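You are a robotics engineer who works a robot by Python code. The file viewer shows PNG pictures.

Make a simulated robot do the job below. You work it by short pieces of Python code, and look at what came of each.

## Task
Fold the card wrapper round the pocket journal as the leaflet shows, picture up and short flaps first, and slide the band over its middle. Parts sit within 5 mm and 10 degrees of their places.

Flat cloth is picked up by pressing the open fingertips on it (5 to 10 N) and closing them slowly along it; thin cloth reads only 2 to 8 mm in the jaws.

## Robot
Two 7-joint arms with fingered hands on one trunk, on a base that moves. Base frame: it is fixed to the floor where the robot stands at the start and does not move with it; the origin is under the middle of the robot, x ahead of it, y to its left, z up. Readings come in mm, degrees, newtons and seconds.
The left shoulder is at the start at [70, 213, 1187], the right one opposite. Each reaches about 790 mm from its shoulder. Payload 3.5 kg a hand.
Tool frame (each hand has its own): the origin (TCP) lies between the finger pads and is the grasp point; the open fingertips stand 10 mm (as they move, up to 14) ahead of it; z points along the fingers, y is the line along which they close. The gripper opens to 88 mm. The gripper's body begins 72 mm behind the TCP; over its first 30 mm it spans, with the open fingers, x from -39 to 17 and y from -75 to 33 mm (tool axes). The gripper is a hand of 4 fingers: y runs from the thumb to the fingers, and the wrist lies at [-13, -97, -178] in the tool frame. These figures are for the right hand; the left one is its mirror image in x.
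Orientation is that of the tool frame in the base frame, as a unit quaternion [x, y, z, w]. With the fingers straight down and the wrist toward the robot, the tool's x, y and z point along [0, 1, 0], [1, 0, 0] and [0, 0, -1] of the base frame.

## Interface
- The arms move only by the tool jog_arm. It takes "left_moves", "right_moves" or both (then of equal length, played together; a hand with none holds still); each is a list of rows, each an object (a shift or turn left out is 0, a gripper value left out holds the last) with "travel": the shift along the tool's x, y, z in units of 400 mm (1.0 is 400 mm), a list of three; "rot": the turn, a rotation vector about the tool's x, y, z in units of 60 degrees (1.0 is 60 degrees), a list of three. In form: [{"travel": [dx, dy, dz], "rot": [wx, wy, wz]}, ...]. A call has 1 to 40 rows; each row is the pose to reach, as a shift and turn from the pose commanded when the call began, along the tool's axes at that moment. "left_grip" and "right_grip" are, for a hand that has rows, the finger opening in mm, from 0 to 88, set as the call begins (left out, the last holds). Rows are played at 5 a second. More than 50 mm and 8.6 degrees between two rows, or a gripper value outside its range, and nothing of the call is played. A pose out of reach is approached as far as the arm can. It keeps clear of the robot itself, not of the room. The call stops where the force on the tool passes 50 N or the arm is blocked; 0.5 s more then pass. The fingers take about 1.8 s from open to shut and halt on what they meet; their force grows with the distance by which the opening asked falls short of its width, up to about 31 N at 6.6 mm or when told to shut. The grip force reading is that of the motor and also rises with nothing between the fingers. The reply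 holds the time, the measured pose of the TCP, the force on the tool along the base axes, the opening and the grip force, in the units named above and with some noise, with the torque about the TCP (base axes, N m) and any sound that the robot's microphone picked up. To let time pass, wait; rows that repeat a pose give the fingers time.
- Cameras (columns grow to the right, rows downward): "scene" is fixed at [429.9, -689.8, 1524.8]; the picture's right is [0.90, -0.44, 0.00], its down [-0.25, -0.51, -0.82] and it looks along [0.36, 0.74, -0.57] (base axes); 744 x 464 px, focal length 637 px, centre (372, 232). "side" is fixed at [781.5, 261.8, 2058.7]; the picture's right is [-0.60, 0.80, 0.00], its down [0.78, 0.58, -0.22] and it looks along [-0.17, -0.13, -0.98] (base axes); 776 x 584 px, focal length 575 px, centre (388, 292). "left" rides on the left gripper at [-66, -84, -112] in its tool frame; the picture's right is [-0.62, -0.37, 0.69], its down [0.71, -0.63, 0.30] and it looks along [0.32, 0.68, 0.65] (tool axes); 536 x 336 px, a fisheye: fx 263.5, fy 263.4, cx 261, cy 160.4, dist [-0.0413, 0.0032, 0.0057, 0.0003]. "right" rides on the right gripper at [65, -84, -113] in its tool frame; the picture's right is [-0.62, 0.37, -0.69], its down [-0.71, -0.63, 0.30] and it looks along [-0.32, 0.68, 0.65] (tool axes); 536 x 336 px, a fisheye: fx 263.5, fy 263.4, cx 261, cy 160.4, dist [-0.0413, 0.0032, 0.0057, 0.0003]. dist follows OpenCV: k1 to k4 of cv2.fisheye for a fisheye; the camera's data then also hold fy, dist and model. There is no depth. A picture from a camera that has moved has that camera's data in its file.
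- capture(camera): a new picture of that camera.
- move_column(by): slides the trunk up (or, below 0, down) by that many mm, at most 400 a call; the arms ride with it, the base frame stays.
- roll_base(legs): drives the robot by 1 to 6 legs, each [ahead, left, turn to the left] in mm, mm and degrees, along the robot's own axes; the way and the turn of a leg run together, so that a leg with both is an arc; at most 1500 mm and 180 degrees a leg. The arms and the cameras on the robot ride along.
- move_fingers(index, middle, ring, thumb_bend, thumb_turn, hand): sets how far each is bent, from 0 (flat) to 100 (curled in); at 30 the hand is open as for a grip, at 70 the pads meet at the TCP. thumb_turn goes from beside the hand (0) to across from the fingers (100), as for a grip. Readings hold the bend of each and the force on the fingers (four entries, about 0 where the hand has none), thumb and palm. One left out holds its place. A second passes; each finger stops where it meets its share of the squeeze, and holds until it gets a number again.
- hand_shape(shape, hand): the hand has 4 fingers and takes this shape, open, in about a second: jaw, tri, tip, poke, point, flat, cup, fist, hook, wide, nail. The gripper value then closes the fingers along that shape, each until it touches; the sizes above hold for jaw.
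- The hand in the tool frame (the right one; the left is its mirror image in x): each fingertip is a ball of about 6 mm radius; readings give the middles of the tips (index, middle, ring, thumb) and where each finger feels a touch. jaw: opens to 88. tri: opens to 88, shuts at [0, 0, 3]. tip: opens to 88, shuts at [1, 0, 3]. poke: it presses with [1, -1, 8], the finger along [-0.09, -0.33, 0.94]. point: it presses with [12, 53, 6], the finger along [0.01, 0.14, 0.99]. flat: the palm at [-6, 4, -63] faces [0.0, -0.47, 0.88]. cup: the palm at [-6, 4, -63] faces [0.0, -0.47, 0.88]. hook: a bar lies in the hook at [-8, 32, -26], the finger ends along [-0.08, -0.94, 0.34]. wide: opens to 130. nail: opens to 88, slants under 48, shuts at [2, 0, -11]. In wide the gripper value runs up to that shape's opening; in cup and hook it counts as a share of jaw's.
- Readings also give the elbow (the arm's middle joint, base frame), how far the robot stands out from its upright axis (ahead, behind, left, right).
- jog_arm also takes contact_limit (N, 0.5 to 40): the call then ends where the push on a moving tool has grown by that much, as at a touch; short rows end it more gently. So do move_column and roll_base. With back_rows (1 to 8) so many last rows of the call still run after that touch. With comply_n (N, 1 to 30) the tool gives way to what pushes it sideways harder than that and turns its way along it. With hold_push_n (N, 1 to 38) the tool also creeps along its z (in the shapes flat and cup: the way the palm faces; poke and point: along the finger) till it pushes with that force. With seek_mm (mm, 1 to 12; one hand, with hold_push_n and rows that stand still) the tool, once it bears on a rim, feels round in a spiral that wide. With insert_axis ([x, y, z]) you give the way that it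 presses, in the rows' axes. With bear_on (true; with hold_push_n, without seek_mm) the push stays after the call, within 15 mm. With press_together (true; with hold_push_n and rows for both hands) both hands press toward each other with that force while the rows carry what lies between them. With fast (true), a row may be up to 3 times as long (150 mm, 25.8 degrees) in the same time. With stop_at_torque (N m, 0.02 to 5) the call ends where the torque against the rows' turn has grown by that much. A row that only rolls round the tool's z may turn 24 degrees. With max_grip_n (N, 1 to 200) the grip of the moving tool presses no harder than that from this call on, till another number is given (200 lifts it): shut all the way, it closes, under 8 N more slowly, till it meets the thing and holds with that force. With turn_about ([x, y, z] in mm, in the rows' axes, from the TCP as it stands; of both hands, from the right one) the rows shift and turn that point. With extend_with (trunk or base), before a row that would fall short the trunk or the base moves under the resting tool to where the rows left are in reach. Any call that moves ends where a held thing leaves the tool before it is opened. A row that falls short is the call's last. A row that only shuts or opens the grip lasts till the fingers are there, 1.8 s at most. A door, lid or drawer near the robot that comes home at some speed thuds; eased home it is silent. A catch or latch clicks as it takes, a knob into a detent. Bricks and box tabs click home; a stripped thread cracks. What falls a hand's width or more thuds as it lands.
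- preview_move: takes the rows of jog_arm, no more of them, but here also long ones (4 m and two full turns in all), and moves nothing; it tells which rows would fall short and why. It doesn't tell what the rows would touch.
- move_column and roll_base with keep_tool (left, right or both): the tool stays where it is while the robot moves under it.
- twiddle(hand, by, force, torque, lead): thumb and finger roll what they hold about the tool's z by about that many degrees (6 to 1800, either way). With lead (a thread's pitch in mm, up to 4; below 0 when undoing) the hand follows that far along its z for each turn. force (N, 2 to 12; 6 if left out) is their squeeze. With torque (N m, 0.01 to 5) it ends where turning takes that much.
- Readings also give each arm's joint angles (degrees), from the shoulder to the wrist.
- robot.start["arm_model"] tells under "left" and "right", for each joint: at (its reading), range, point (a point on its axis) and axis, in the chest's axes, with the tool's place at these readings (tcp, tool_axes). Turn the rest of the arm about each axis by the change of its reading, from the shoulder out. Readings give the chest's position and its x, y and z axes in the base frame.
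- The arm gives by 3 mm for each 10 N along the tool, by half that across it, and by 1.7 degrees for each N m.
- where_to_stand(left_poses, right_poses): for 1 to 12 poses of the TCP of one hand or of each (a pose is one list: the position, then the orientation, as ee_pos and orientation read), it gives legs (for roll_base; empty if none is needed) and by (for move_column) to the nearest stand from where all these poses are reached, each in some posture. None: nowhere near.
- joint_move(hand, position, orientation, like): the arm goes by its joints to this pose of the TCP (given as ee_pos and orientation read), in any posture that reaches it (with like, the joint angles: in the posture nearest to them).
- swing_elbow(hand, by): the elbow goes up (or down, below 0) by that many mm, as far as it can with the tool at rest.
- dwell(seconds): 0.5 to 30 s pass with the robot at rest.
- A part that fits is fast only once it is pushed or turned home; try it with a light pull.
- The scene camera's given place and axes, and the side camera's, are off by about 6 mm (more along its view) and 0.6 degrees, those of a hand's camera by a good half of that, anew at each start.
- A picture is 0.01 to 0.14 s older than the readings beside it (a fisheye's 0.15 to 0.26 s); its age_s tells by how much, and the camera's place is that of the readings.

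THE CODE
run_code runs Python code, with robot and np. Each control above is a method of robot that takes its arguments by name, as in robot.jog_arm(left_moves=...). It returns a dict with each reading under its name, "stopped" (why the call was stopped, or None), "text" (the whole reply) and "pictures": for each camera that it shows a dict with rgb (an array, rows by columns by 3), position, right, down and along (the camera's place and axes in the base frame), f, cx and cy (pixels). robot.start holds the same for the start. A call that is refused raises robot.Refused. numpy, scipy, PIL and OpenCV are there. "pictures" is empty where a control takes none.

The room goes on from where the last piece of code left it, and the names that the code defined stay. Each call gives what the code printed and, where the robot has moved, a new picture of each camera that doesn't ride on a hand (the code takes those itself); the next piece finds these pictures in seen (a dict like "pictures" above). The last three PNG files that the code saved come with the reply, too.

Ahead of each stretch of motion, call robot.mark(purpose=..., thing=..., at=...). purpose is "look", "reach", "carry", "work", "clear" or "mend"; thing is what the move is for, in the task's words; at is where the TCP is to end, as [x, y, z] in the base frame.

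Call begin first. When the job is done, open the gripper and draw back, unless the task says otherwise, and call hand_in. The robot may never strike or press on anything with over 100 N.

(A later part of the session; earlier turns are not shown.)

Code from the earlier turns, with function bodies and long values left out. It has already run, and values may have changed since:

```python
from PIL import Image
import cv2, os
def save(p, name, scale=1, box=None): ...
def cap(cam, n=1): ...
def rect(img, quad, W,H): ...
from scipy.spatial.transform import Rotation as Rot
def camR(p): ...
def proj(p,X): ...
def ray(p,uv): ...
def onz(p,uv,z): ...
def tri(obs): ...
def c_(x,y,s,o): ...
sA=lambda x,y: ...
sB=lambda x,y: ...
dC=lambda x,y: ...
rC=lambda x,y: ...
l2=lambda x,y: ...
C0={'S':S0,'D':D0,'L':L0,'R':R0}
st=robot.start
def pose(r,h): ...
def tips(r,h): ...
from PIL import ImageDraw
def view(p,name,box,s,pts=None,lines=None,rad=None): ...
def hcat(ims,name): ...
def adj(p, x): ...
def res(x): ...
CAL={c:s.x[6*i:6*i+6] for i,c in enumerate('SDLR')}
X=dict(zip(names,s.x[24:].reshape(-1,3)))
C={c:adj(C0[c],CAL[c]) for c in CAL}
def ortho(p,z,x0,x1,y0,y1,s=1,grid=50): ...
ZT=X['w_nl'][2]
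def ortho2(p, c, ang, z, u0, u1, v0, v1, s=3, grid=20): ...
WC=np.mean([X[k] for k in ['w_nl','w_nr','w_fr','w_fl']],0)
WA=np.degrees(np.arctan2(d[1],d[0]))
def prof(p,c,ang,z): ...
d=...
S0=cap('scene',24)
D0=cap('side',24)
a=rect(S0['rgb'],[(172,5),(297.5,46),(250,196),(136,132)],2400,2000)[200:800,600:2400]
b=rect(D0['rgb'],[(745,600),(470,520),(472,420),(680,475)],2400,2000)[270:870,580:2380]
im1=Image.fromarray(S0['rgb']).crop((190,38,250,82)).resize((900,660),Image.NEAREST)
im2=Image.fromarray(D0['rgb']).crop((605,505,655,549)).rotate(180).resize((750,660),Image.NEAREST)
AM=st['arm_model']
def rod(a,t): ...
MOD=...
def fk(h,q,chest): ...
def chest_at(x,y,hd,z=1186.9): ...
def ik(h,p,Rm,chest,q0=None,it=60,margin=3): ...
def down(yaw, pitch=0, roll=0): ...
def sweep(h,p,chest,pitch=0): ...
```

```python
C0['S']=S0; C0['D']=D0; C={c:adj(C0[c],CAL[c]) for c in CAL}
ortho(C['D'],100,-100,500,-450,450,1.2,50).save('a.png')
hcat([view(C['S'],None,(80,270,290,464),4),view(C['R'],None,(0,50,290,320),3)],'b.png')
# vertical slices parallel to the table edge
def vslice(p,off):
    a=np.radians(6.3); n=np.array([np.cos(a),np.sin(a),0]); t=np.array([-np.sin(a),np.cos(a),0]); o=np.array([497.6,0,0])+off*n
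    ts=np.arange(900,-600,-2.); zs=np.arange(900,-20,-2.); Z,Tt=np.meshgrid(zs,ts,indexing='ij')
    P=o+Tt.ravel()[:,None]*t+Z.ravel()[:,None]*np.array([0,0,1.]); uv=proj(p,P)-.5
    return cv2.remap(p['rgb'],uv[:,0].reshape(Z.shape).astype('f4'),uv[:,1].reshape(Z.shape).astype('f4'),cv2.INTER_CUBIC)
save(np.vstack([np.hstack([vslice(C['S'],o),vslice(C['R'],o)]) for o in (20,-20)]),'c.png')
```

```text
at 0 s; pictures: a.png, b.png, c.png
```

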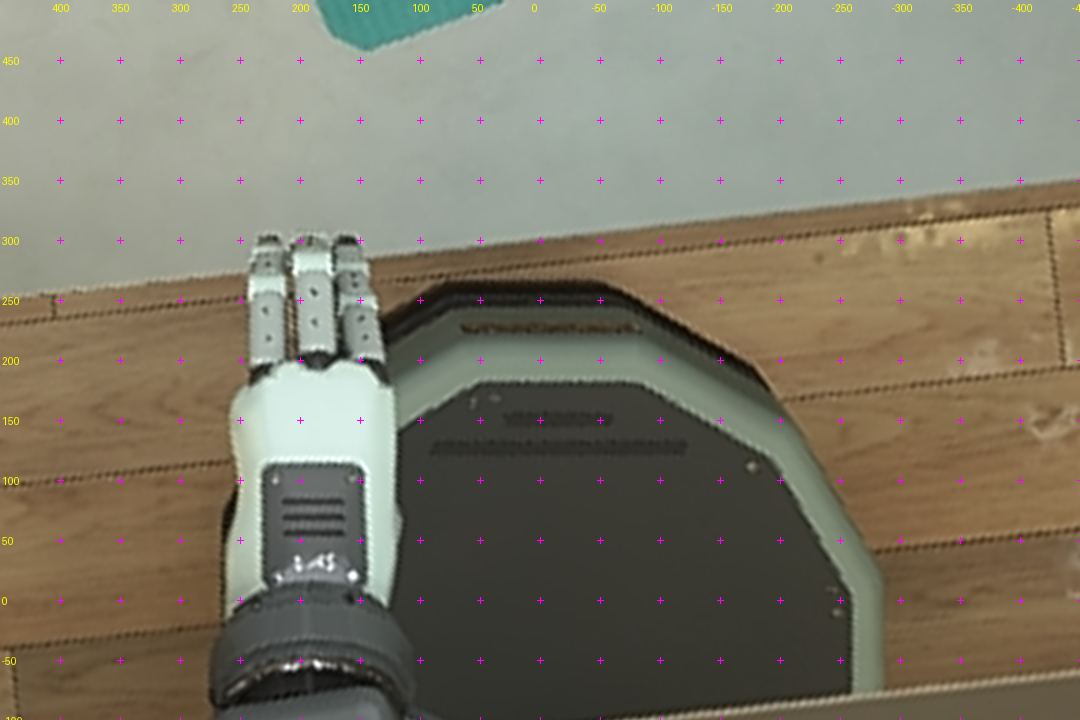

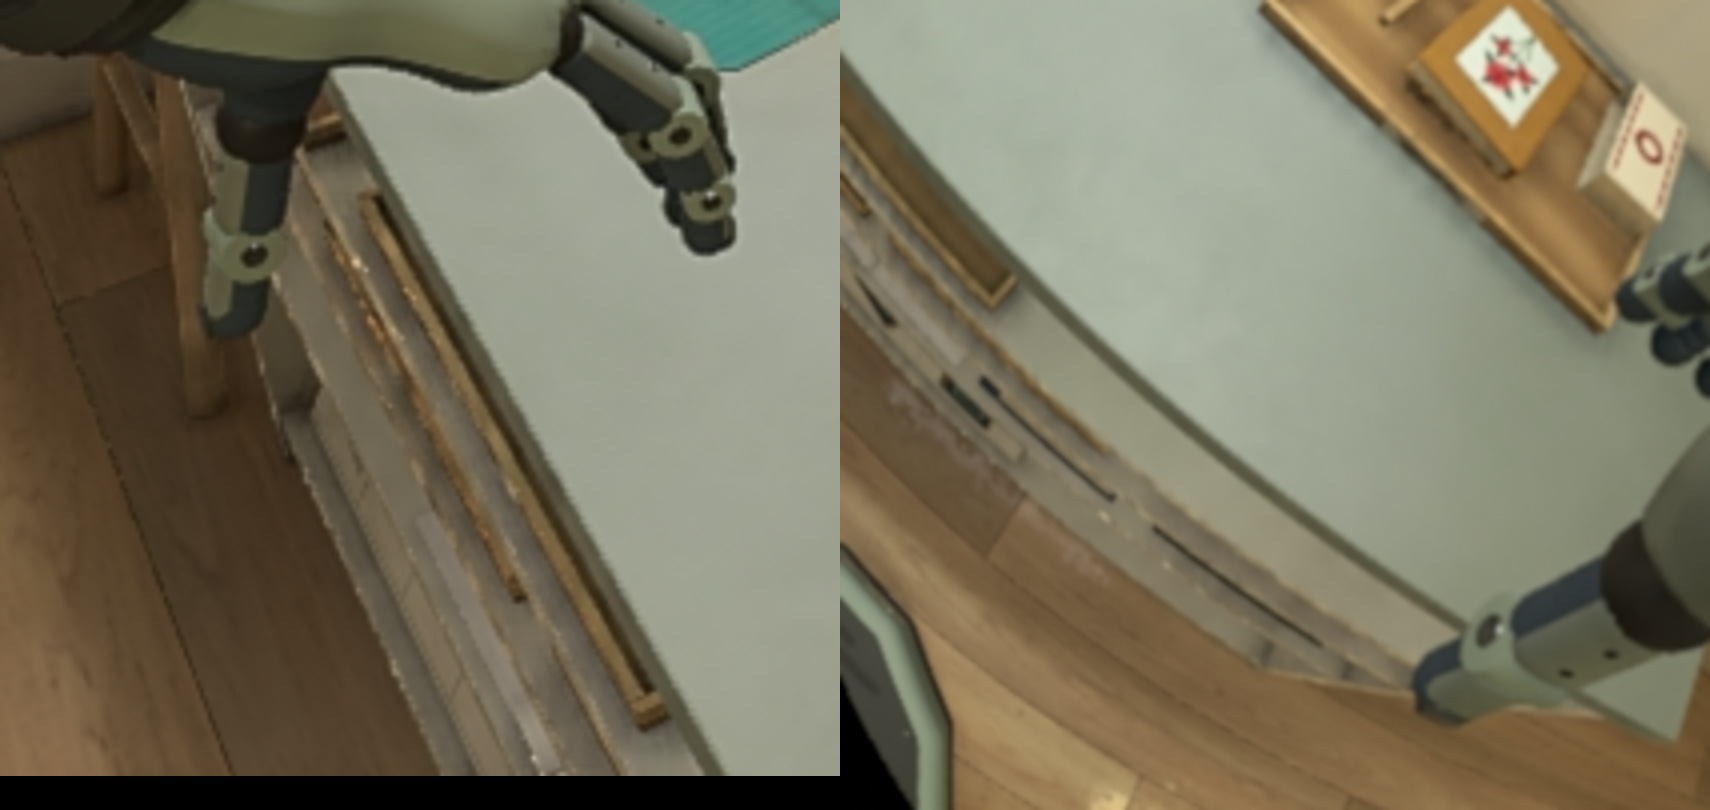

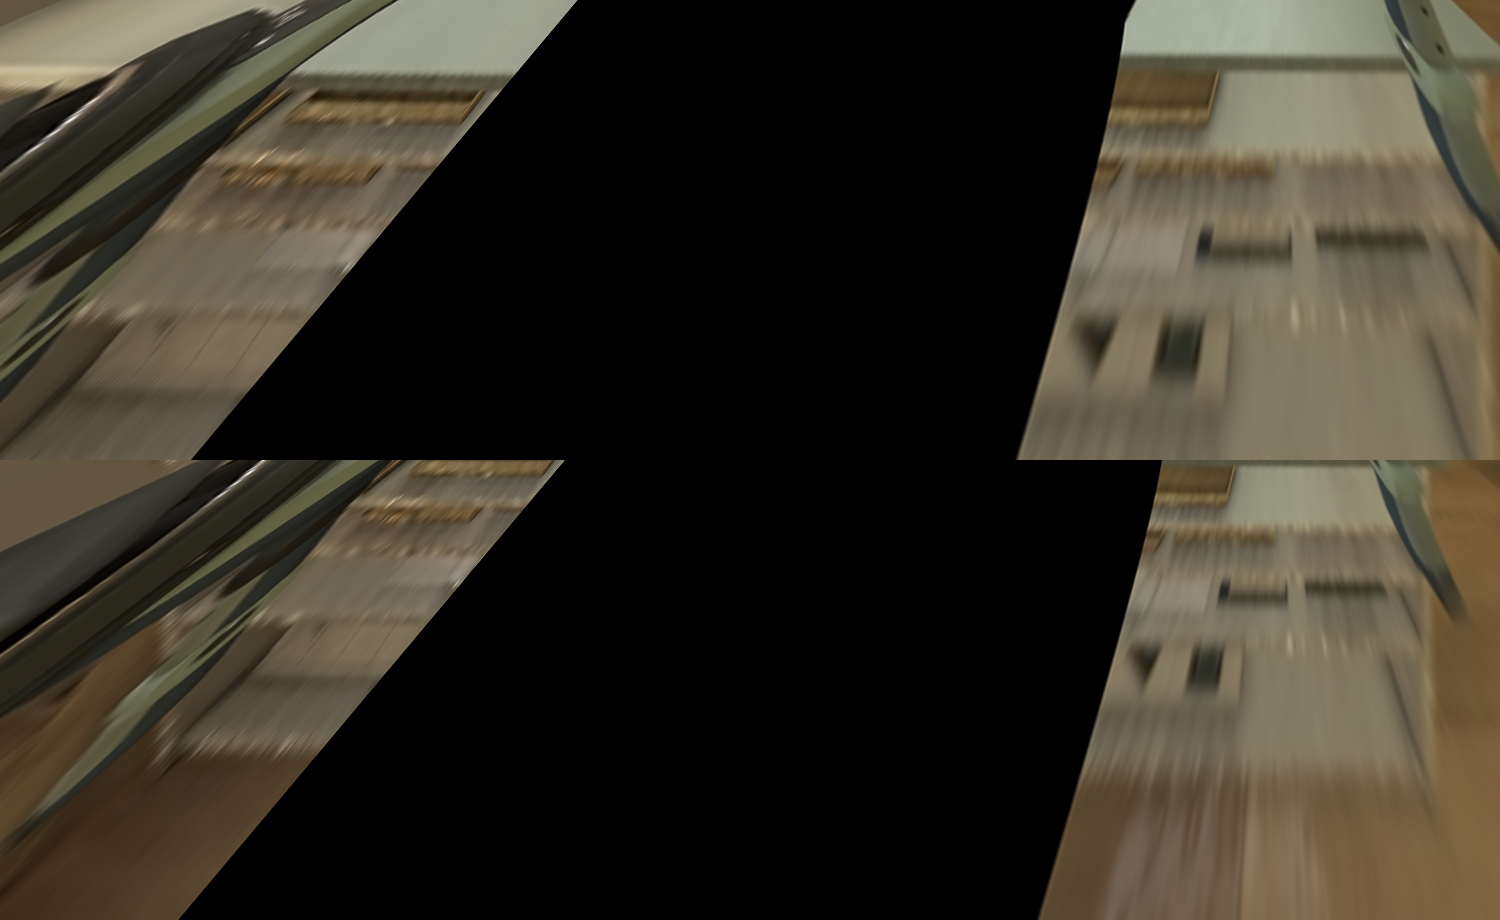

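```python
TA=6.3; ea=np.array([np.cos(np.radians(TA)),np.sin(np.radians(TA)),0]); eb=np.array([-ea[1],ea[0],0]); ez=np.array([0,0,1.])
def stand(a,b,hd=TA,z=1187): p=a*ea+b*eb; return chest_at(p[0],p[1],hd,z)
JC=np.mean([X[k] for k in ['j_nl','j_nr','j_fl','j_fr']],0); print(JC,JC@ea,JC@eb, WC@ea,WC@eb)
def ikpath(h,p,yaw,chest,pitch=0,roll=0):
    q=None
    for t in np.linspace(0,1,8):
        q,e,pts=ik(h,np.array(p,float),down(yaw*t,pitch*t,roll*t),chest,q)
    return q.round(),round(e,1),pts
for z in (1187,1100):
  print('z',z)
  for b in (-100,-50,0,50):
    for roll in (0,10,-10):
      print('R pick',b,roll,*ikpath('right',JC-9*ez,96.3,stand(195,b,TA,z),6,roll)[:2],' | L pick',-492-b,*ikpath('left',JC-9*ez,-83.7,stand(195,-492-b,TA,z),-6,roll)[:2])
  for b in (-100,-50,0,50,126): print('L place',b,*ikpath('left',WC+10*ez,109.7,stand(195,b,TA,z))[:2])
  for b in (126,200,250,300): print('R place',b,*ikpath('right',WC+10*ez,-70.3,stand(195,b,TA,z))[:2])
```

```text
[ 849.5 -154.   885.1] 827.5014191768498 -246.25111682992497 761.8005452470575 125.73256893850058
z 1187
R pick -100 0 [  78.    7.   44.    6.   -0.  -79. -103.] 5.0  | L pick -392 [ 82.   5.  29.  12. -10. -74. -89.] 0.2
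R pick -100 10 [ 78.   7.  44.   7.  -0. -85. -97.] 31.3  | L pick -392 [ 97.  10.  12.  44. -27. -46. -81.] 0.1
R pick -100 -10 [ 89.  16.  23.  34. -37. -52. -78.] 0.1  | L pick -392 [ 80.   2.  32.   5.  -0. -84. -91.] 26.1
R pick -50 0 [  77.   11.   45.    5.   -0.  -83. -106.] 11.3  | L pick -442 [  83.    9.   32.   11.   -0.  -77. -101.] 1.7
R pick -50 10 [  78.   11.   44.    6.   -0.  -88. -100.] 36.4  | L pick -442 [ 96.  15.  13.  41. -29. -50. -84.] 0.1
R pick -50 -10 [ 85.  20.  28.  28. -36. -60. -83.] 0.2  | L pick -442 [ 80.   7.  32.   5.  -0. -86. -95.] 28.6
R pick 0 0 [  83.   21.   43.   20.   -0.  -78. -110.] 19.3  | L pick -492 [  86.   16.   31.   20.    0.  -74. -105.] 8.7
R pick 0 10 [  83.   21.   42.   20.   -0.  -84. -103.] 44.4  | L pick -492 [ 93.  20.  15.  35. -30. -57. -87.] 0.3
R pick 0 -10 [ 79.  22.  39.  16. -26. -72. -94.] 0.2  | L pick -492 [ 88.  16.  29.  23.   0. -78. -99.] 32.1
R pick 50 0 [  77.   21.   45.    5.   -0.  -88. -113.] 32.1  | L pick -542 [  80.   17.   33.    6.   -0.  -83. -109.] 18.8
R pick 50 10 [  78.   20.   43.    7.   -0.  -92. -107.] 56.3  | L pick -542 [ 85.  23.  24.  20. -27. -68. -93.] 0.2
R pick 50 -10 [  82.   26.   46.   19.    0.  -76. -120.] 10.1  | L pick -542 [  81.   17.   31.    7.   -0.  -88. -103.] 43.2
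L place -100 [ 87. -16.   3.  28.  77. -54.  53.] 0.1
L place -50 [ 96. -20.   6.  46.  65. -54.  71.] 15.5
L place 0 [ 93. -20.  22.  37.  81. -44.  60.] 31.5
L place 50 [ 95. -20.  33.  41.  81. -33.  66.] 44.1
L place 126 [ 96. -20.  46.  44.  81. -24.  72.] 73.7
R place 126 [ 95. -20.  51.  46.  81.  -7.  50.] 47.3
R place 200 [ 95. -20.  39.  43.  81. -16.  47.] 15.9
R place 250 [ 95. -18.  33.  44.  80. -20.  45.] 0.0
R place 300 [ 99.  -8.  37.  56.  77. -13.  48.] 0.1
z 1100
R pick -100 0 [ 93.  14.  36.  25. -23. -76. -78.] 0.1  | L pick -392 [100.  10.  23.  32. -19. -71. -77.] 0.0
R pick -100 10 [ 87.   8.  43.   9.  -0. -91. -91.] 19.2  | L pick -392 [111.  12.  16.  54. -21. -51. -83.] 0.0
R pick -100 -10 [105.  19.  24.  50. -28. -53. -82.] 0.0  | L pick -392 [ 95.   6.  31.  20.  -0. -84. -87.] 15.7
R pick -50 0 [ 89.  16.  40.  15. -16. -84. -87.] 0.2  | L pick -442 [ 98.  14.  24.  28. -19. -75. -81.] 0.1
R pick -50 10 [ 91.  16.  41.  20.  -0. -88. -95.] 23.9  | L pick -442 [110.  17.  15.  52. -22. -54. -86.] 0.1
R pick -50 -10 [103.  24.  25.  45. -29. -59. -85.] 0.0  | L pick -442 [ 88.   7.  31.   5.  -0. -94. -91.] 18.9
R pick 0 0 [  86.   16.   43.    5.   -0.  -93. -104.] 7.4  | L pick -492 [ 92.  16.  28.  16. -15. -84. -88.] 0.2
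R pick 0 10 [ 91.  21.  40.  20.  -0. -91. -98.] 32.6  | L pick -492 [108.  22.  15.  47. -24. -60. -89.] 0.1
R pick 0 -10 [ 98.  28.  29.  37. -28. -68. -88.] 0.0  | L pick -492 [ 88.  12.  30.   5.  -0. -96. -95.] 24.9
R pick 50 0 [  92.   26.   40.   20.   -0.  -87. -108.] 19.6  | L pick -542 [  95.   21.   28.   20.   -0.  -84. -105.] 8.5
R pick 50 10 [  87.   21.   41.    8.   -0.  -98. -102.] 44.1  | L pick -542 [103.  26.  17.  37. -25. -67. -92.] 0.2
R pick 50 -10 [ 91.  29.  39.  21. -23. -80. -95.] 0.1  | L pick -542 [ 95.  20.  28.  20.  -0. -90. -99.] 33.8
L place -100 [103. -15.   9.  42.  81. -53.  50.] 0.1
L place -50 [102. -20.  11.  38.  81. -55.  49.] 8.9
L place 0 [108. -20.  22.  47.  81. -48.  61.] 25.1
L place 50 [109. -20.  31.  50.  81. -43.  66.] 43.2
L place 126 [110. -20.  44.  52.  81. -36.  73.] 72.8
R place 126 [110. -20.  47.  55.  81. -21.  52.] 46.3
R place 200 [110. -20.  37.  53.  81. -28.  48.] 14.6
R place 250 [111. -17.  31.  56.  79. -30.  47.] 0.3
R place 300 [113.  -9.  33.  66.  76. -24.  48.] 0.1
at 0 s; pictures: none, as the robot has not moved
```

```python
LF=dict(tr=tri([(C['S'],(297.5,46)),(C['D'],(469,524))]),br=tri([(C['S'],(250,196)),(C['D'],(472,420))]),bl=tri([(C['S'],(136,132)),(C['D'],(680,475))]))
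for k,v in LF.items(): print(k,v)
LTR,LBR,LBL=[LF[k][0] for k in ('tr','br','bl')]
def leaf(s,t): return LBL+(LBR-LBL)*s+(LTR-LBR)*t
print('step2',leaf(.37,.74),'step3',leaf(.61,.74), 'tl',leaf(0,1))

from scipy.spatial.transform import Slerp
STATE=dict(r=st)
CMD={h:(pose(st,h)[0],pose(st,h)[1].as_matrix()) for h in ('left','right')}
def cur(h):
    p,R=pose(STATE['r'],h); return p,R.as_matrix()
def sync(h=None):
    for k in ([h] if h else ['left','right']): CMD[k]=cur(k)
def upd(r):
    if 'left_ee_pos' in r: STATE['r']=r
    return r
def show(r=None,hs=('left','right'),full=False):
    r=r or STATE['r']; print('t',r['clock'],'stopped',r['stopped'], 'base',r['robot x, y, heading'],'chest',r['chest position'])
    for h in hs:
        p,R=pose(r,h); M=R.as_matrix()
        print(' ',h,p,'y',M[:,1].round(3).tolist(),'z',M[:,2].round(3).tolist(),'F',r[h+'_contact_force'],'M',r[h+'_moment'],'w',r[h+'_width'],'g',r[h+'_grasp_force'],r[h+'_shape'])
        print('     q',r[h+'_joint angles'],'ff',r[h+'_finger forces'],'tips',r[h+'_fingertips'])
    extra=[k for k in r if k not in st and k!='arm_model']
    for k in extra: print('  ',k,r[k])
    if full: print(r['text'])
def interp(wps,step=40,ang=7.5,n=None,ease=True,smooth=0):
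    # wps: list of (p,Rm); returns evenly spread poses without the first
    P=np.array([w[0] for w in wps],float); Rs=Rot.from_matrix(np.array([w[1] for w in wps]))
    c=np.maximum(np.linalg.norm(np.diff(P,axis=0),axis=1)/step,np.degrees((Rs[:-1].inv()*Rs[1:]).magnitude())/ang)+1e-6
    s=np.r_[0,np.cumsum(c)]
    if n is None: n=max(1,int(np.ceil(s[-1]*(1.12 if ease else 1)-1e-3)))
    t=np.arange(1,n+1)/n
    if ease and n>3:
        v=np.ones(n); v[0]=v[-1]=.5; t=np.cumsum(v)/v.sum()
    t=np.clip(t*s[-1],0,s[-1]); Pi=np.stack([np.interp(t,s,P[:,i]) for i in range(3)],1); Ri=Slerp(s,Rs)(t).as_matrix()
    for _ in range(smooth):
        Q=np.vstack([P[:1],Pi]); Pi[:-1]=(Q[:-2]+2*Q[1:-1]+Q[2:])/4
    return list(zip(Pi,Ri))
def rows(h,poses):
    p0,R0=CMD[h]
    return [dict(travel=(R0.T@(np.array(p)-p0)/400).tolist(),rot=(np.degrees(Rot.from_matrix(R0.T@R).as_rotvec())/60).tolist()) for p,R in poses]
def plan(L=None,R=None,**k):
    W={h:[CMD[h]]+list(w) for h,w in (('left',L),('right',R)) if w}
    n=k.pop('n',None) or max(len(interp(w,**k)) for w in W.values())
    return {h:interp(w,n=n,**k) for h,w in W.items()}
def play(PL,**kw):
    a={h+'_moves':rows(h,ps) for h,ps in PL.items()}
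    r=upd(robot.jog_arm(**a,**kw))
    for h,ps in PL.items():
        if r['stopped'] or kw.get('hold_push_n') or kw.get('comply_n'): sync(h)
        else: CMD[h]=(np.array(ps[-1][0],float),ps[-1][1])
    return r
def prev(PL):
    r=robot.preview_move(**{h+'_moves':rows(h,ps) for h,ps in PL.items()}); print(r['text']); return r
def pic(cam,n=3):
    return adj(cap(cam,n),CAL[{'scene':'S','side':'D','left':'L','right':'R'}[cam]])
# journal frame
jx=(X['j_fl']+X['j_fr']-X['j_nl']-X['j_nr']); jx[2]=0; jx/=np.linalg.norm(jx)
jy=(X['j_fl']+X['j_nl']-X['j_fr']-X['j_nr']); jy-=jx*(jx@jy); jy/=np.linalg.norm(jy); jz=np.cross(jx,jy); print(jx.round(3).tolist(),jy.round(3).tolist(),jz.round(3).tolist())
RJ=np.array([-jx,jy,-jz]).T
print(Rot.from_matrix(RJ.T@down(96.3,6.2)).magnitude())
q=lambda R:Rot.from_matrix(R).as_quat().tolist()
print(robot.where_to_stand(right_poses=[(JC-9*jz).tolist()+q(RJ),(JC+80*ez).tolist()+q(RJ)]))
print(robot.where_to_stand(right_poses=[(WC+10*ez).tolist()+q(down(-70.3)),(WC+80*ez).tolist()+q(down(-70.3))]))
```

```text
tr (array([ 833.1,  453.6, 1122.1]), [[2.5, -0.1], [2.5, -1.8]])
br (array([686.7, 396.1, 859.3]), [[-0.3, -0.0], [-0.3, 0.2]])
bl (array([529. , 788.2, 863.2]), [[-1.0, -0.1], [-0.9, 0.7]])
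step2 [ 695.7  685.6 1056.2] step3 [ 733.5  591.5 1055.3] tl [ 675.4  845.6 1126. ]
[0.994, 0.109, 0.0] [-0.108, 0.988, 0.108] [0.012, -0.108, 0.994]
0.0011198064303943726
{'stopped': None, 'text': 'legs: [[225.0, -75.0, 0.0], [0.0, 0.0, 60.0]]\nby: 0.0', 'legs': [[225.0, -75.0, 0.0], [0.0, 0.0, 60.0]], 'by': 0.0, 'pictures': {}}
{'stopped': None, 'text': 'legs: [[150.0, 225.0, 0.0], [0.0, 0.0, 30.0]]\nby: 0.0', 'legs': [[150.0, 225.0, 0.0], [0.0, 0.0, 30.0]], 'by': 0.0, 'pictures': {}}
at 0 s; pictures: scene, side
```

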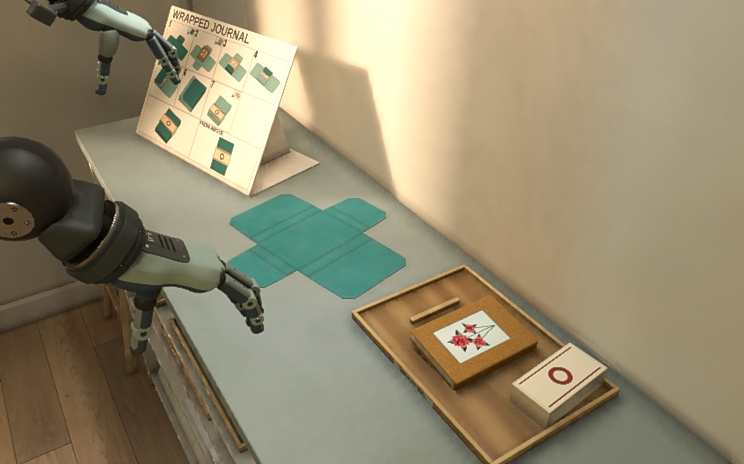

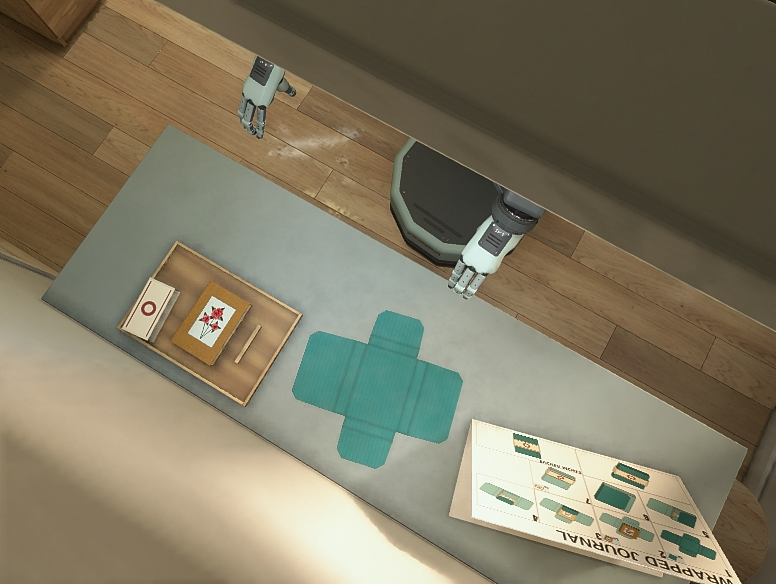

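```python
def chest_now():
    r=STATE['r']; ax=np.array(r['chest axes']); return np.array(r['chest position']), rod([0,0,1],np.arctan2(ax[0,1],ax[0,0]))
def rel(ch,p,R):
    # pose (p,R) wanted with chest ch -> same arm pose with the present chest
    c0=chest_now(); M=c0[1]@ch[1].T; return c0[0]+M@(np.array(p,float)-ch[0]), M@R
JG=JC-8*jz
for pk,pl in [((190,-100,20,1130),(180,200,20,1130)),((190,-100,25,1130),(180,170,25,1130)),((190,-100,25,1187),(180,170,25,1187)),((190,-80,30,1150),(180,130,30,1150))]:
    c1=stand(*pk); c2=stand(*pl)
    w=[rel(c1,JG+90*ez,RJ),rel(c1,JG,RJ),rel(c1,JG+80*ez,down(96.3))]
    p0=w[-1][0]; p1=rel(c2,WC+80*ez,down(0))[0]
    for t in (.25,.5,.75,1): w.append((p0+(p1-p0)*t,rel(c2,WC,down(96.3-166.6*t))[1]))
    w.append(rel(c2,WC+10*ez,down(-70.3)))
    print(pk,pl); prev({'right':w})
    print(ikpath('right',JG,96.3,c1,6)[:2],ikpath('right',WC+10*ez,-70.3,c2)[:2])
```

```text
(190, -100, 20, 1130) (180, 200, 20, 1130)
every row is in reach
right fingertips at the last pose, as now bent (base frame): [[554.0, -258.0, 923.0], [540.0, -259.0, 922.0], [526.0, -259.0, 925.0], [549.0, -159.0, 924.0]]
(array([105.,  36.,  20.,  54., -27., -59., -81.]), np.float64(0.3)) (array([109.,  -6.,  30.,  65.,  78., -27.,  57.]), np.float64(0.1))
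(190, -100, 25, 1130) (180, 170, 25, 1130)
every row is in reach
right fingertips at the last pose, as now bent (base frame): [[539.0, -277.0, 923.0], [525.0, -277.0, 922.0], [511.0, -275.0, 925.0], [543.0, -178.0, 924.0]]
(array([111.,  43.,  14.,  61., -25., -56., -85.]), np.float64(0.1)) (array([110.,  -4.,  29.,  68.,  78., -28.,  61.]), np.float64(0.1))
(190, -100, 25, 1187) (180, 170, 25, 1187)
every row is in reach
right fingertips at the last pose, as now bent (base frame): [[539.0, -277.0, 866.0], [525.0, -276.0, 865.0], [511.0, -275.0, 868.0], [543.0, -178.0, 867.0]]
(array([ 99.,  41.,  15.,  53., -35., -54., -80.]), np.float64(0.0)) (array([100.,  -3.,  32.,  60.,  79., -22.,  61.]), np.float64(0.1))
(190, -80, 30, 1150) (180, 130, 30, 1150)
every row is in reach
right fingertips at the last pose, as now bent (base frame): [[529.0, -286.0, 903.0], [515.0, -284.0, 902.0], [501.0, -282.0, 905.0], [541.0, -188.0, 904.0]]
(array([114.,  51.,   9.,  64., -24., -56., -90.]), np.float64(0.1)) (array([107.,  -3.,  29.,  65.,  78., -29.,  64.]), np.float64(0.1))
at 0 s; pictures: scene, side
```

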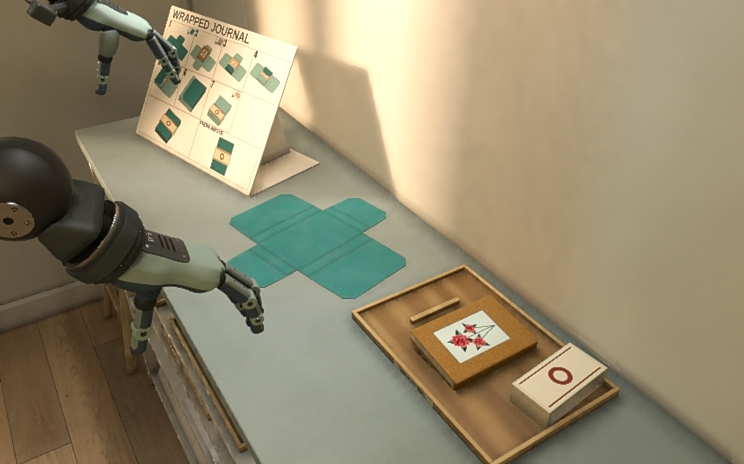

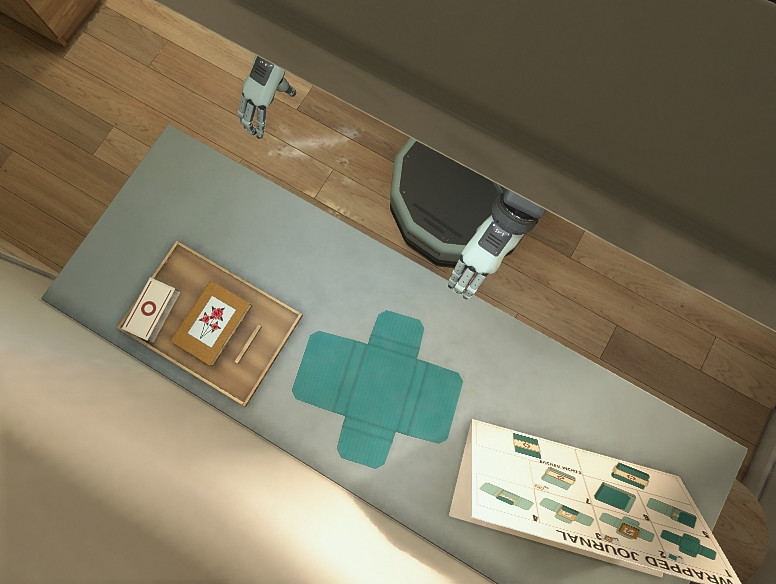

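```python
def base_pose():
    c,M=chest_now(); return c[:2],np.degrees(np.arctan2(M[1,0],M[0,0]))
def leg_to(a,b,hd):
    p,h0=base_pose(); D=rod([0,0,1],-np.radians(h0))[:2,:2]@((a*ea+b*eb)[:2]-p); th=np.radians(hd-h0)
    if abs(th)>1e-3: D=np.linalg.solve(np.array([[np.sin(th),np.cos(th)-1],[1-np.cos(th),np.sin(th)]])/th,D)
    return [float(D[0]),float(D[1]),float(hd-h0)]
robot.mark(purpose='reach',thing='pocket journal',at=JG.round().tolist())
lg=leg_to(188,-100,25); print(lg)
r=upd(robot.roll_base(legs=[lg])); sync(); show(full=True)
R1=pic('right',6); L1=pic('left',6); save(R1,'a.png',2); save(L1,'b.png',2)
```

```text
[175.78862604630726, -120.49990993731896, 25.0]
t 2.3 stopped None base [199.4, -70.9, 25.8] chest [205.0, -74.2, 1186.0]
  left [ 566.6  345.8 1184.5] y [0.9, 0.437, 0.0] z [0.0, 0.0, -1.0] F [-0.4, -1.1, -0.5] M [-0.01, -0.02, -0.01] w 87.7 g 0.0 jaw
     q [167.8, 23.6, 23.0, 108.5, 35.4, -22.2, -16.7] ff [0.0, 0.1, 0.0, 0.0, 0.0, 0.0] tips [[-4.7, 48.9, 2.8], [9.0, 49.8, 3.0], [23.0, 50.0, 0.7], [0.1, -50.1, 1.2]]
  right [ 728.9  -72.4 1116.2] y [0.9, 0.436, -0.003] z [-0.003, -0.001, -1.0] F [0.7, 0.9, -0.1] M [-0.02, -0.02, 0.04] w 87.8 g 0.1 jaw
     q [166.6, 31.9, 23.6, 123.7, 38.5, -7.7, -14.6] ff [0.1, 0.0, 0.0, 0.0, 0.0, 0.0] tips [[5.0, 50.1, 2.0], [-9.0, 49.9, 2.8], [-23.9, 50.1, 0.2], [0.6, -50.1, 0.8]]
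clock: 2.3
left_ee_pos: [566.6, 345.8, 1184.5]
left_orientation: [0.531, 0.848, 0.0, 0.0]
left_contact_force: [-0.4, -1.1, -0.5]
left_moment: [-0.01, -0.02, -0.01]
left_width: 87.7
left_grasp_force: 0.0
left_shape: jaw
left_bend: [30.0, 30.0, 30.0, 30.0, 97.0]
left_finger forces: [0.0, 0.1, 0.0, 0.0, 0.0, 0.0]
left_fingertips: [[-4.7, 48.9, 2.8], [9.0, 49.8, 3.0], [23.0, 50.0, 0.7], [0.1, -50.1, 1.2]]
left_joint angles: [167.8, 23.6, 23.0, 108.5, 35.4, -22.2, -16.7]
left_elbow: [200.4, 280.4, 1450.1]
right_ee_pos: [728.9, -72.4, 1116.2]
right_orientation: [0.531, 0.847, -0.001, -0.001]
right_contact_force: [0.7, 0.9, -0.1]
right_moment: [-0.02, -0.02, 0.04]
right_width: 87.8
right_grasp_force: 0.1
right_shape: jaw
right_bend: [30.0, 30.0, 30.0, 30.0, 97.0]
right_finger forces: [0.1, 0.0, 0.0, 0.0, 0.0, 0.0]
right_fingertips: [[5.0, 50.1, 2.0], [-9.0, 49.9, 2.8], [-23.9, 50.1, 0.2], [0.6, -50.1, 0.8]]
right_joint angles: [166.6, 31.9, 23.6, 123.7, 38.5, -7.7, -14.6]
right_elbow: [495.3, -330.9, 1431.4]
trunk travel left (down, up): [-750.0, 90.0]
robot x, y, heading: [199.4, -70.9, 25.8]
stands out: [576.0, 265.0, 391.0, 431.0]
chest position: [205.0, -74.2, 1186.0]
chest axes: [[0.8995, 0.4369, -0.0031], [-0.4369, 0.8995, 0.0003], [0.0029, 0.0011, 1.0]]
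at 2 s; pictures: scene, side, a.png, b.png
```

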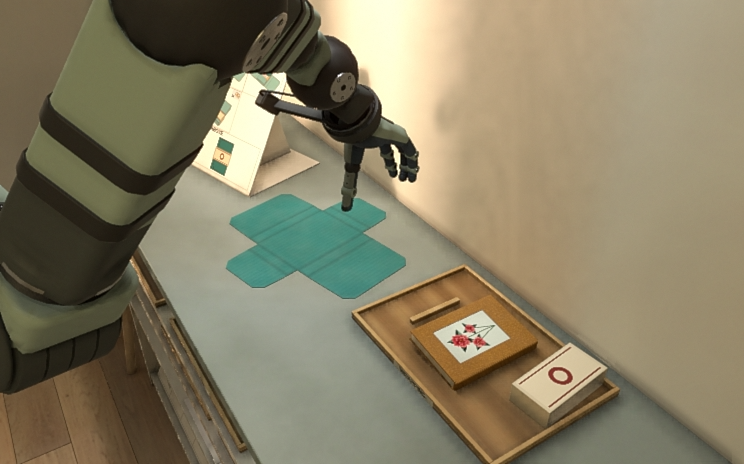

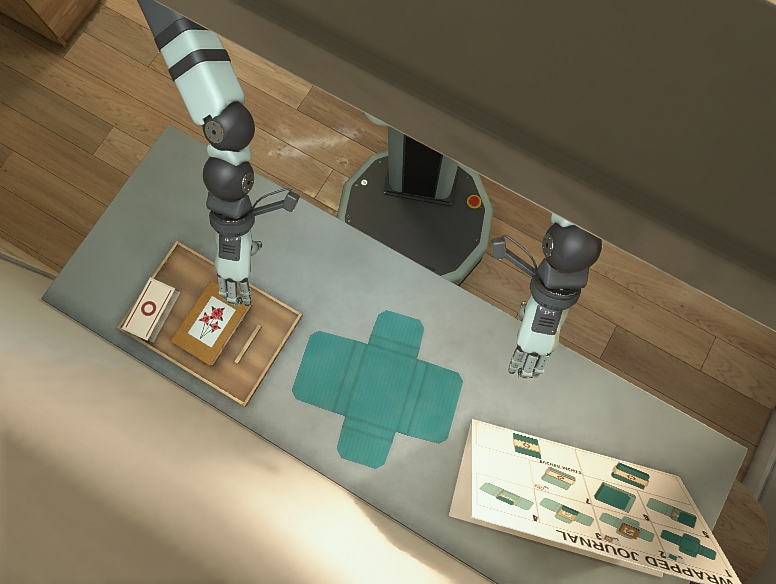

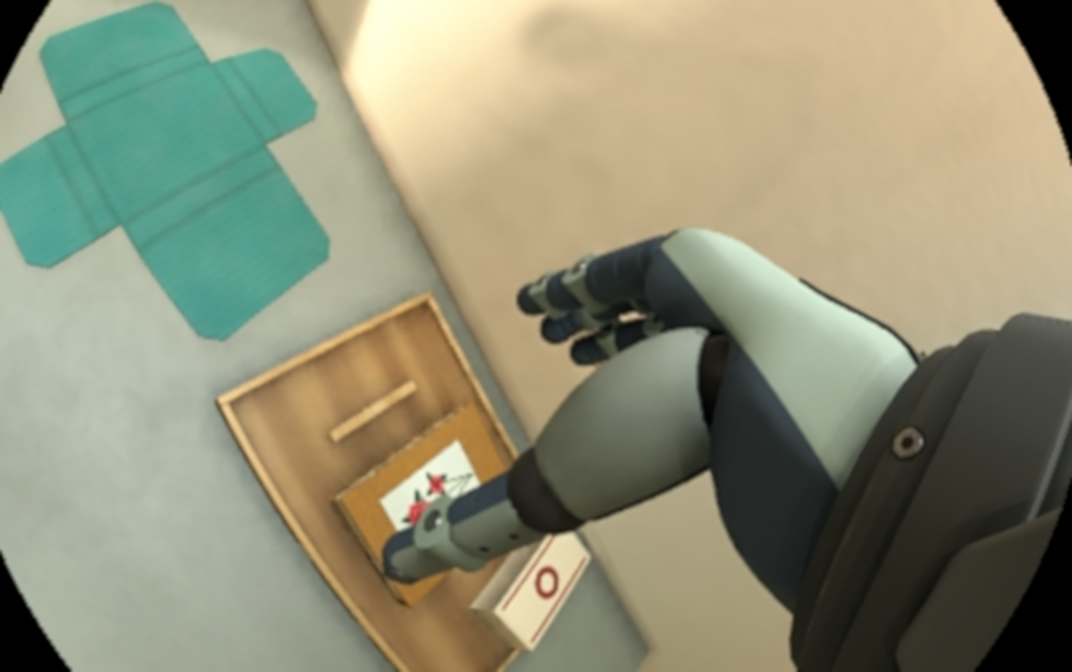

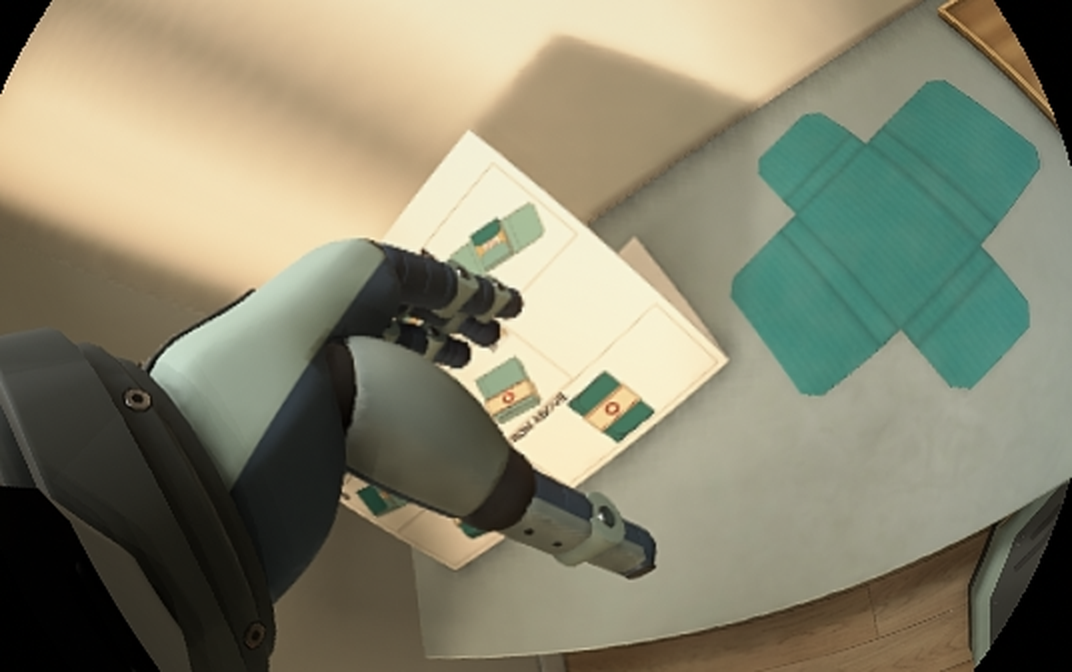

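```python
R1raw=cap('right',6); L1raw=cap('left',6)
r=upd(robot.hand_shape(shape='wide',hand='right')); show(hs=['right'])
PL=plan(R=[(JG+55*jz,RJ)],step=35,ang=7); print(len(PL['right'])); prev(PL)
r=play(PL,right_grip=130); show(hs=['right'])
R2raw=cap('right',6); R2=adj(R2raw,CAL['R'])
Jq=[X[k] for k in ['j_nl','j_nr','j_fr','j_fl','j_nl']]; Pq=[X[k] for k in ['pic_nl','pic_nr','pic_fr','pic_fl','pic_nl']]
Wq=[X[k] for k in ['w_nl','w_nr','w_fr','w_fl','w_nl']]
view(R2,'a.png',(0,0,536,336),2.5,tips(r,'right'),[Jq,Pq,Wq],rad=6)
view(pic('side'),'b.png',(120,230,320,420),5,tips(r,'right'),[Jq],rad=6)
```

```text
t 3.2 stopped None base [199.3, -70.9, 25.8] chest [203.2, -74.1, 1186.2]
  right [ 727.3  -73.7 1118.5] y [0.9, 0.436, 0.0] z [0.0, 0.0, -1.0] F [-0.1, 0.7, 0.6] M [0.01, 0.01, 0.04] w 127.3 g 0.1 wide
     q [166.6, 31.8, 23.6, 123.6, 38.5, -7.7, -14.7] ff [0.0, 0.0, 0.0, 0.0, 0.0, 0.1] tips [[4.4, 70.7, -10.4], [-8.7, 69.6, -11.0], [-23.4, 69.3, -12.1], [0.4, -71.1, -11.2]]
12
every row is in reach
right fingertips at the last pose, as now bent (base frame): [[836.0, -92.0, 953.0], [850.0, -91.0, 952.0], [864.0, -91.0, 954.0], [857.0, -232.0, 937.0]]
t 6.8 stopped None base [199.3, -70.9, 25.8] chest [205.1, -75.1, 1186.7]
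  right [ 848.1 -160.   932.1] y [-0.108, 0.988, 0.11] z [-0.008, 0.11, -0.994] F [-0.4, 0.1, 0.4] M [-0.02, 0.0, -0.03] w 129.4 g 0.1 wide
     q [115.9, 48.5, 17.4, 67.6, -10.9, -55.6, -96.9] ff [0.0, 0.0, 0.0, 0.1, 0.1, 0.1] tips [[5.0, 70.5, -11.4], [-9.3, 71.4, -11.4], [-23.1, 71.5, -13.1], [0.2, -70.9, -13.4]]
   right joints allow a turn about the tool's z of [190.0, -60.0]
at 7 s; pictures: scene, side, a.png, b.png
```

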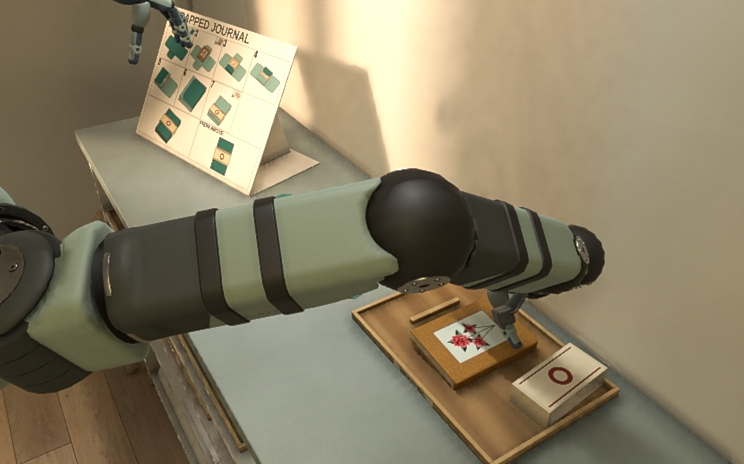

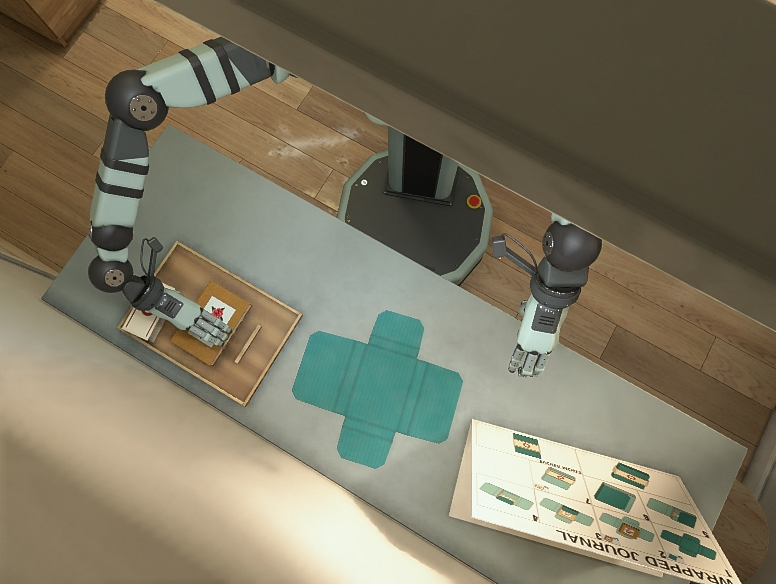

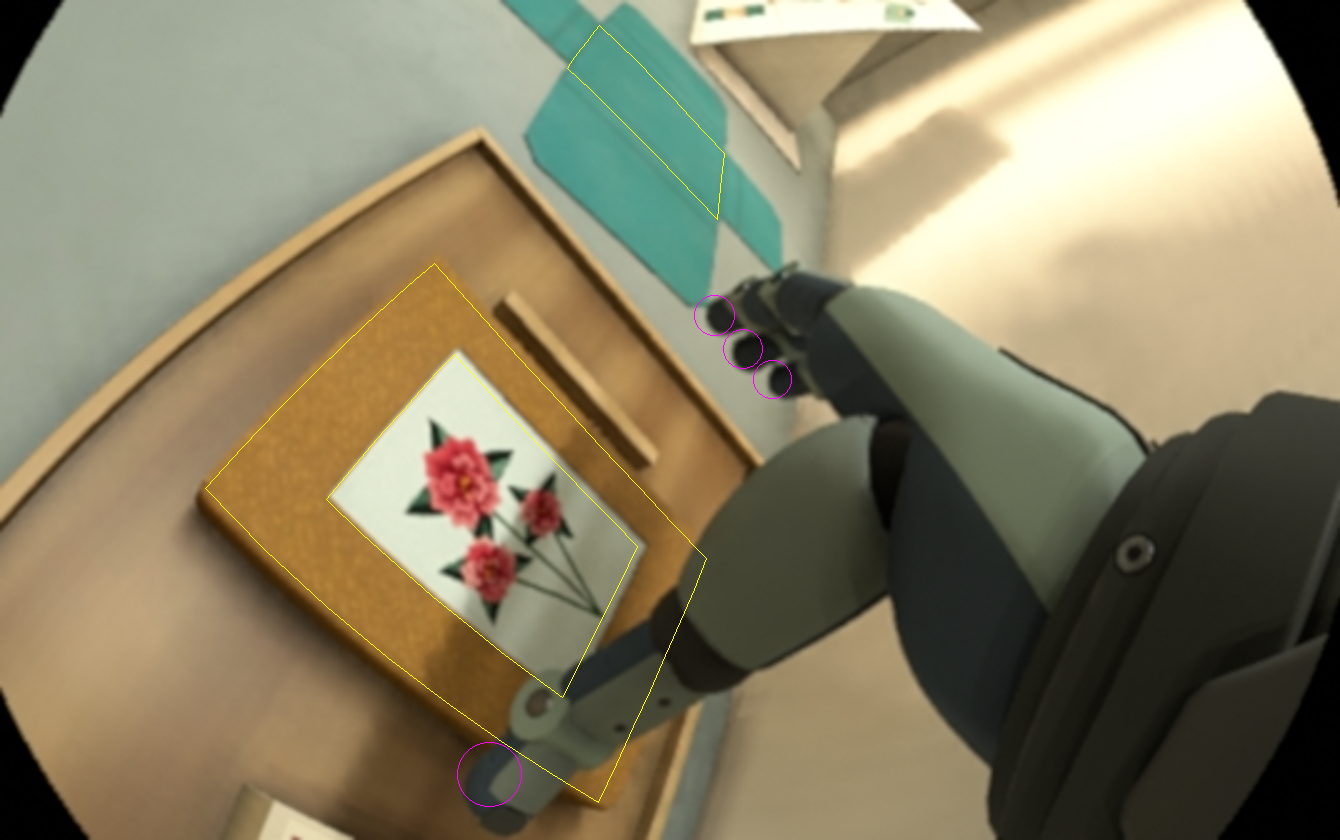

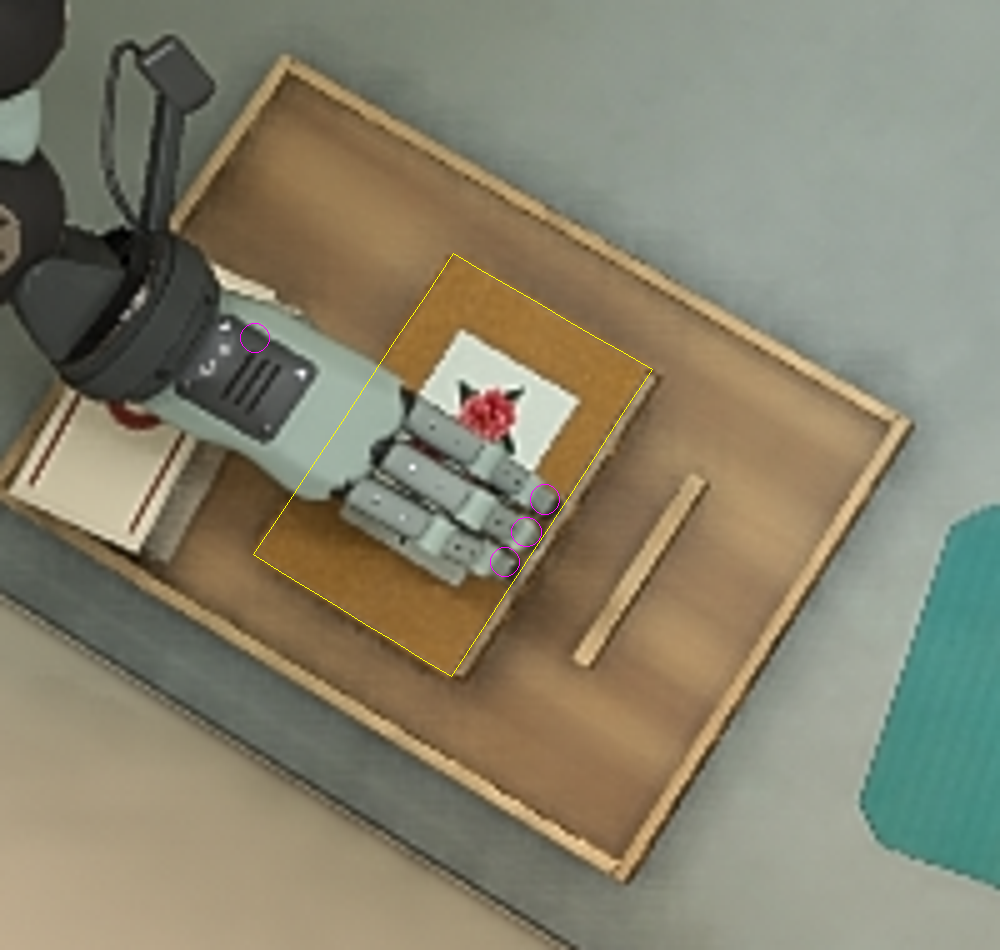

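```python
save(R2raw,'a.png',5,(70,30,330,336))
save(R1raw,'b.png',4,(0,0,310,336))
save(L1raw,'c.png',6,(350,0,536,210))
```

```text
at 7 s; pictures: a.png, b.png, c.png
```

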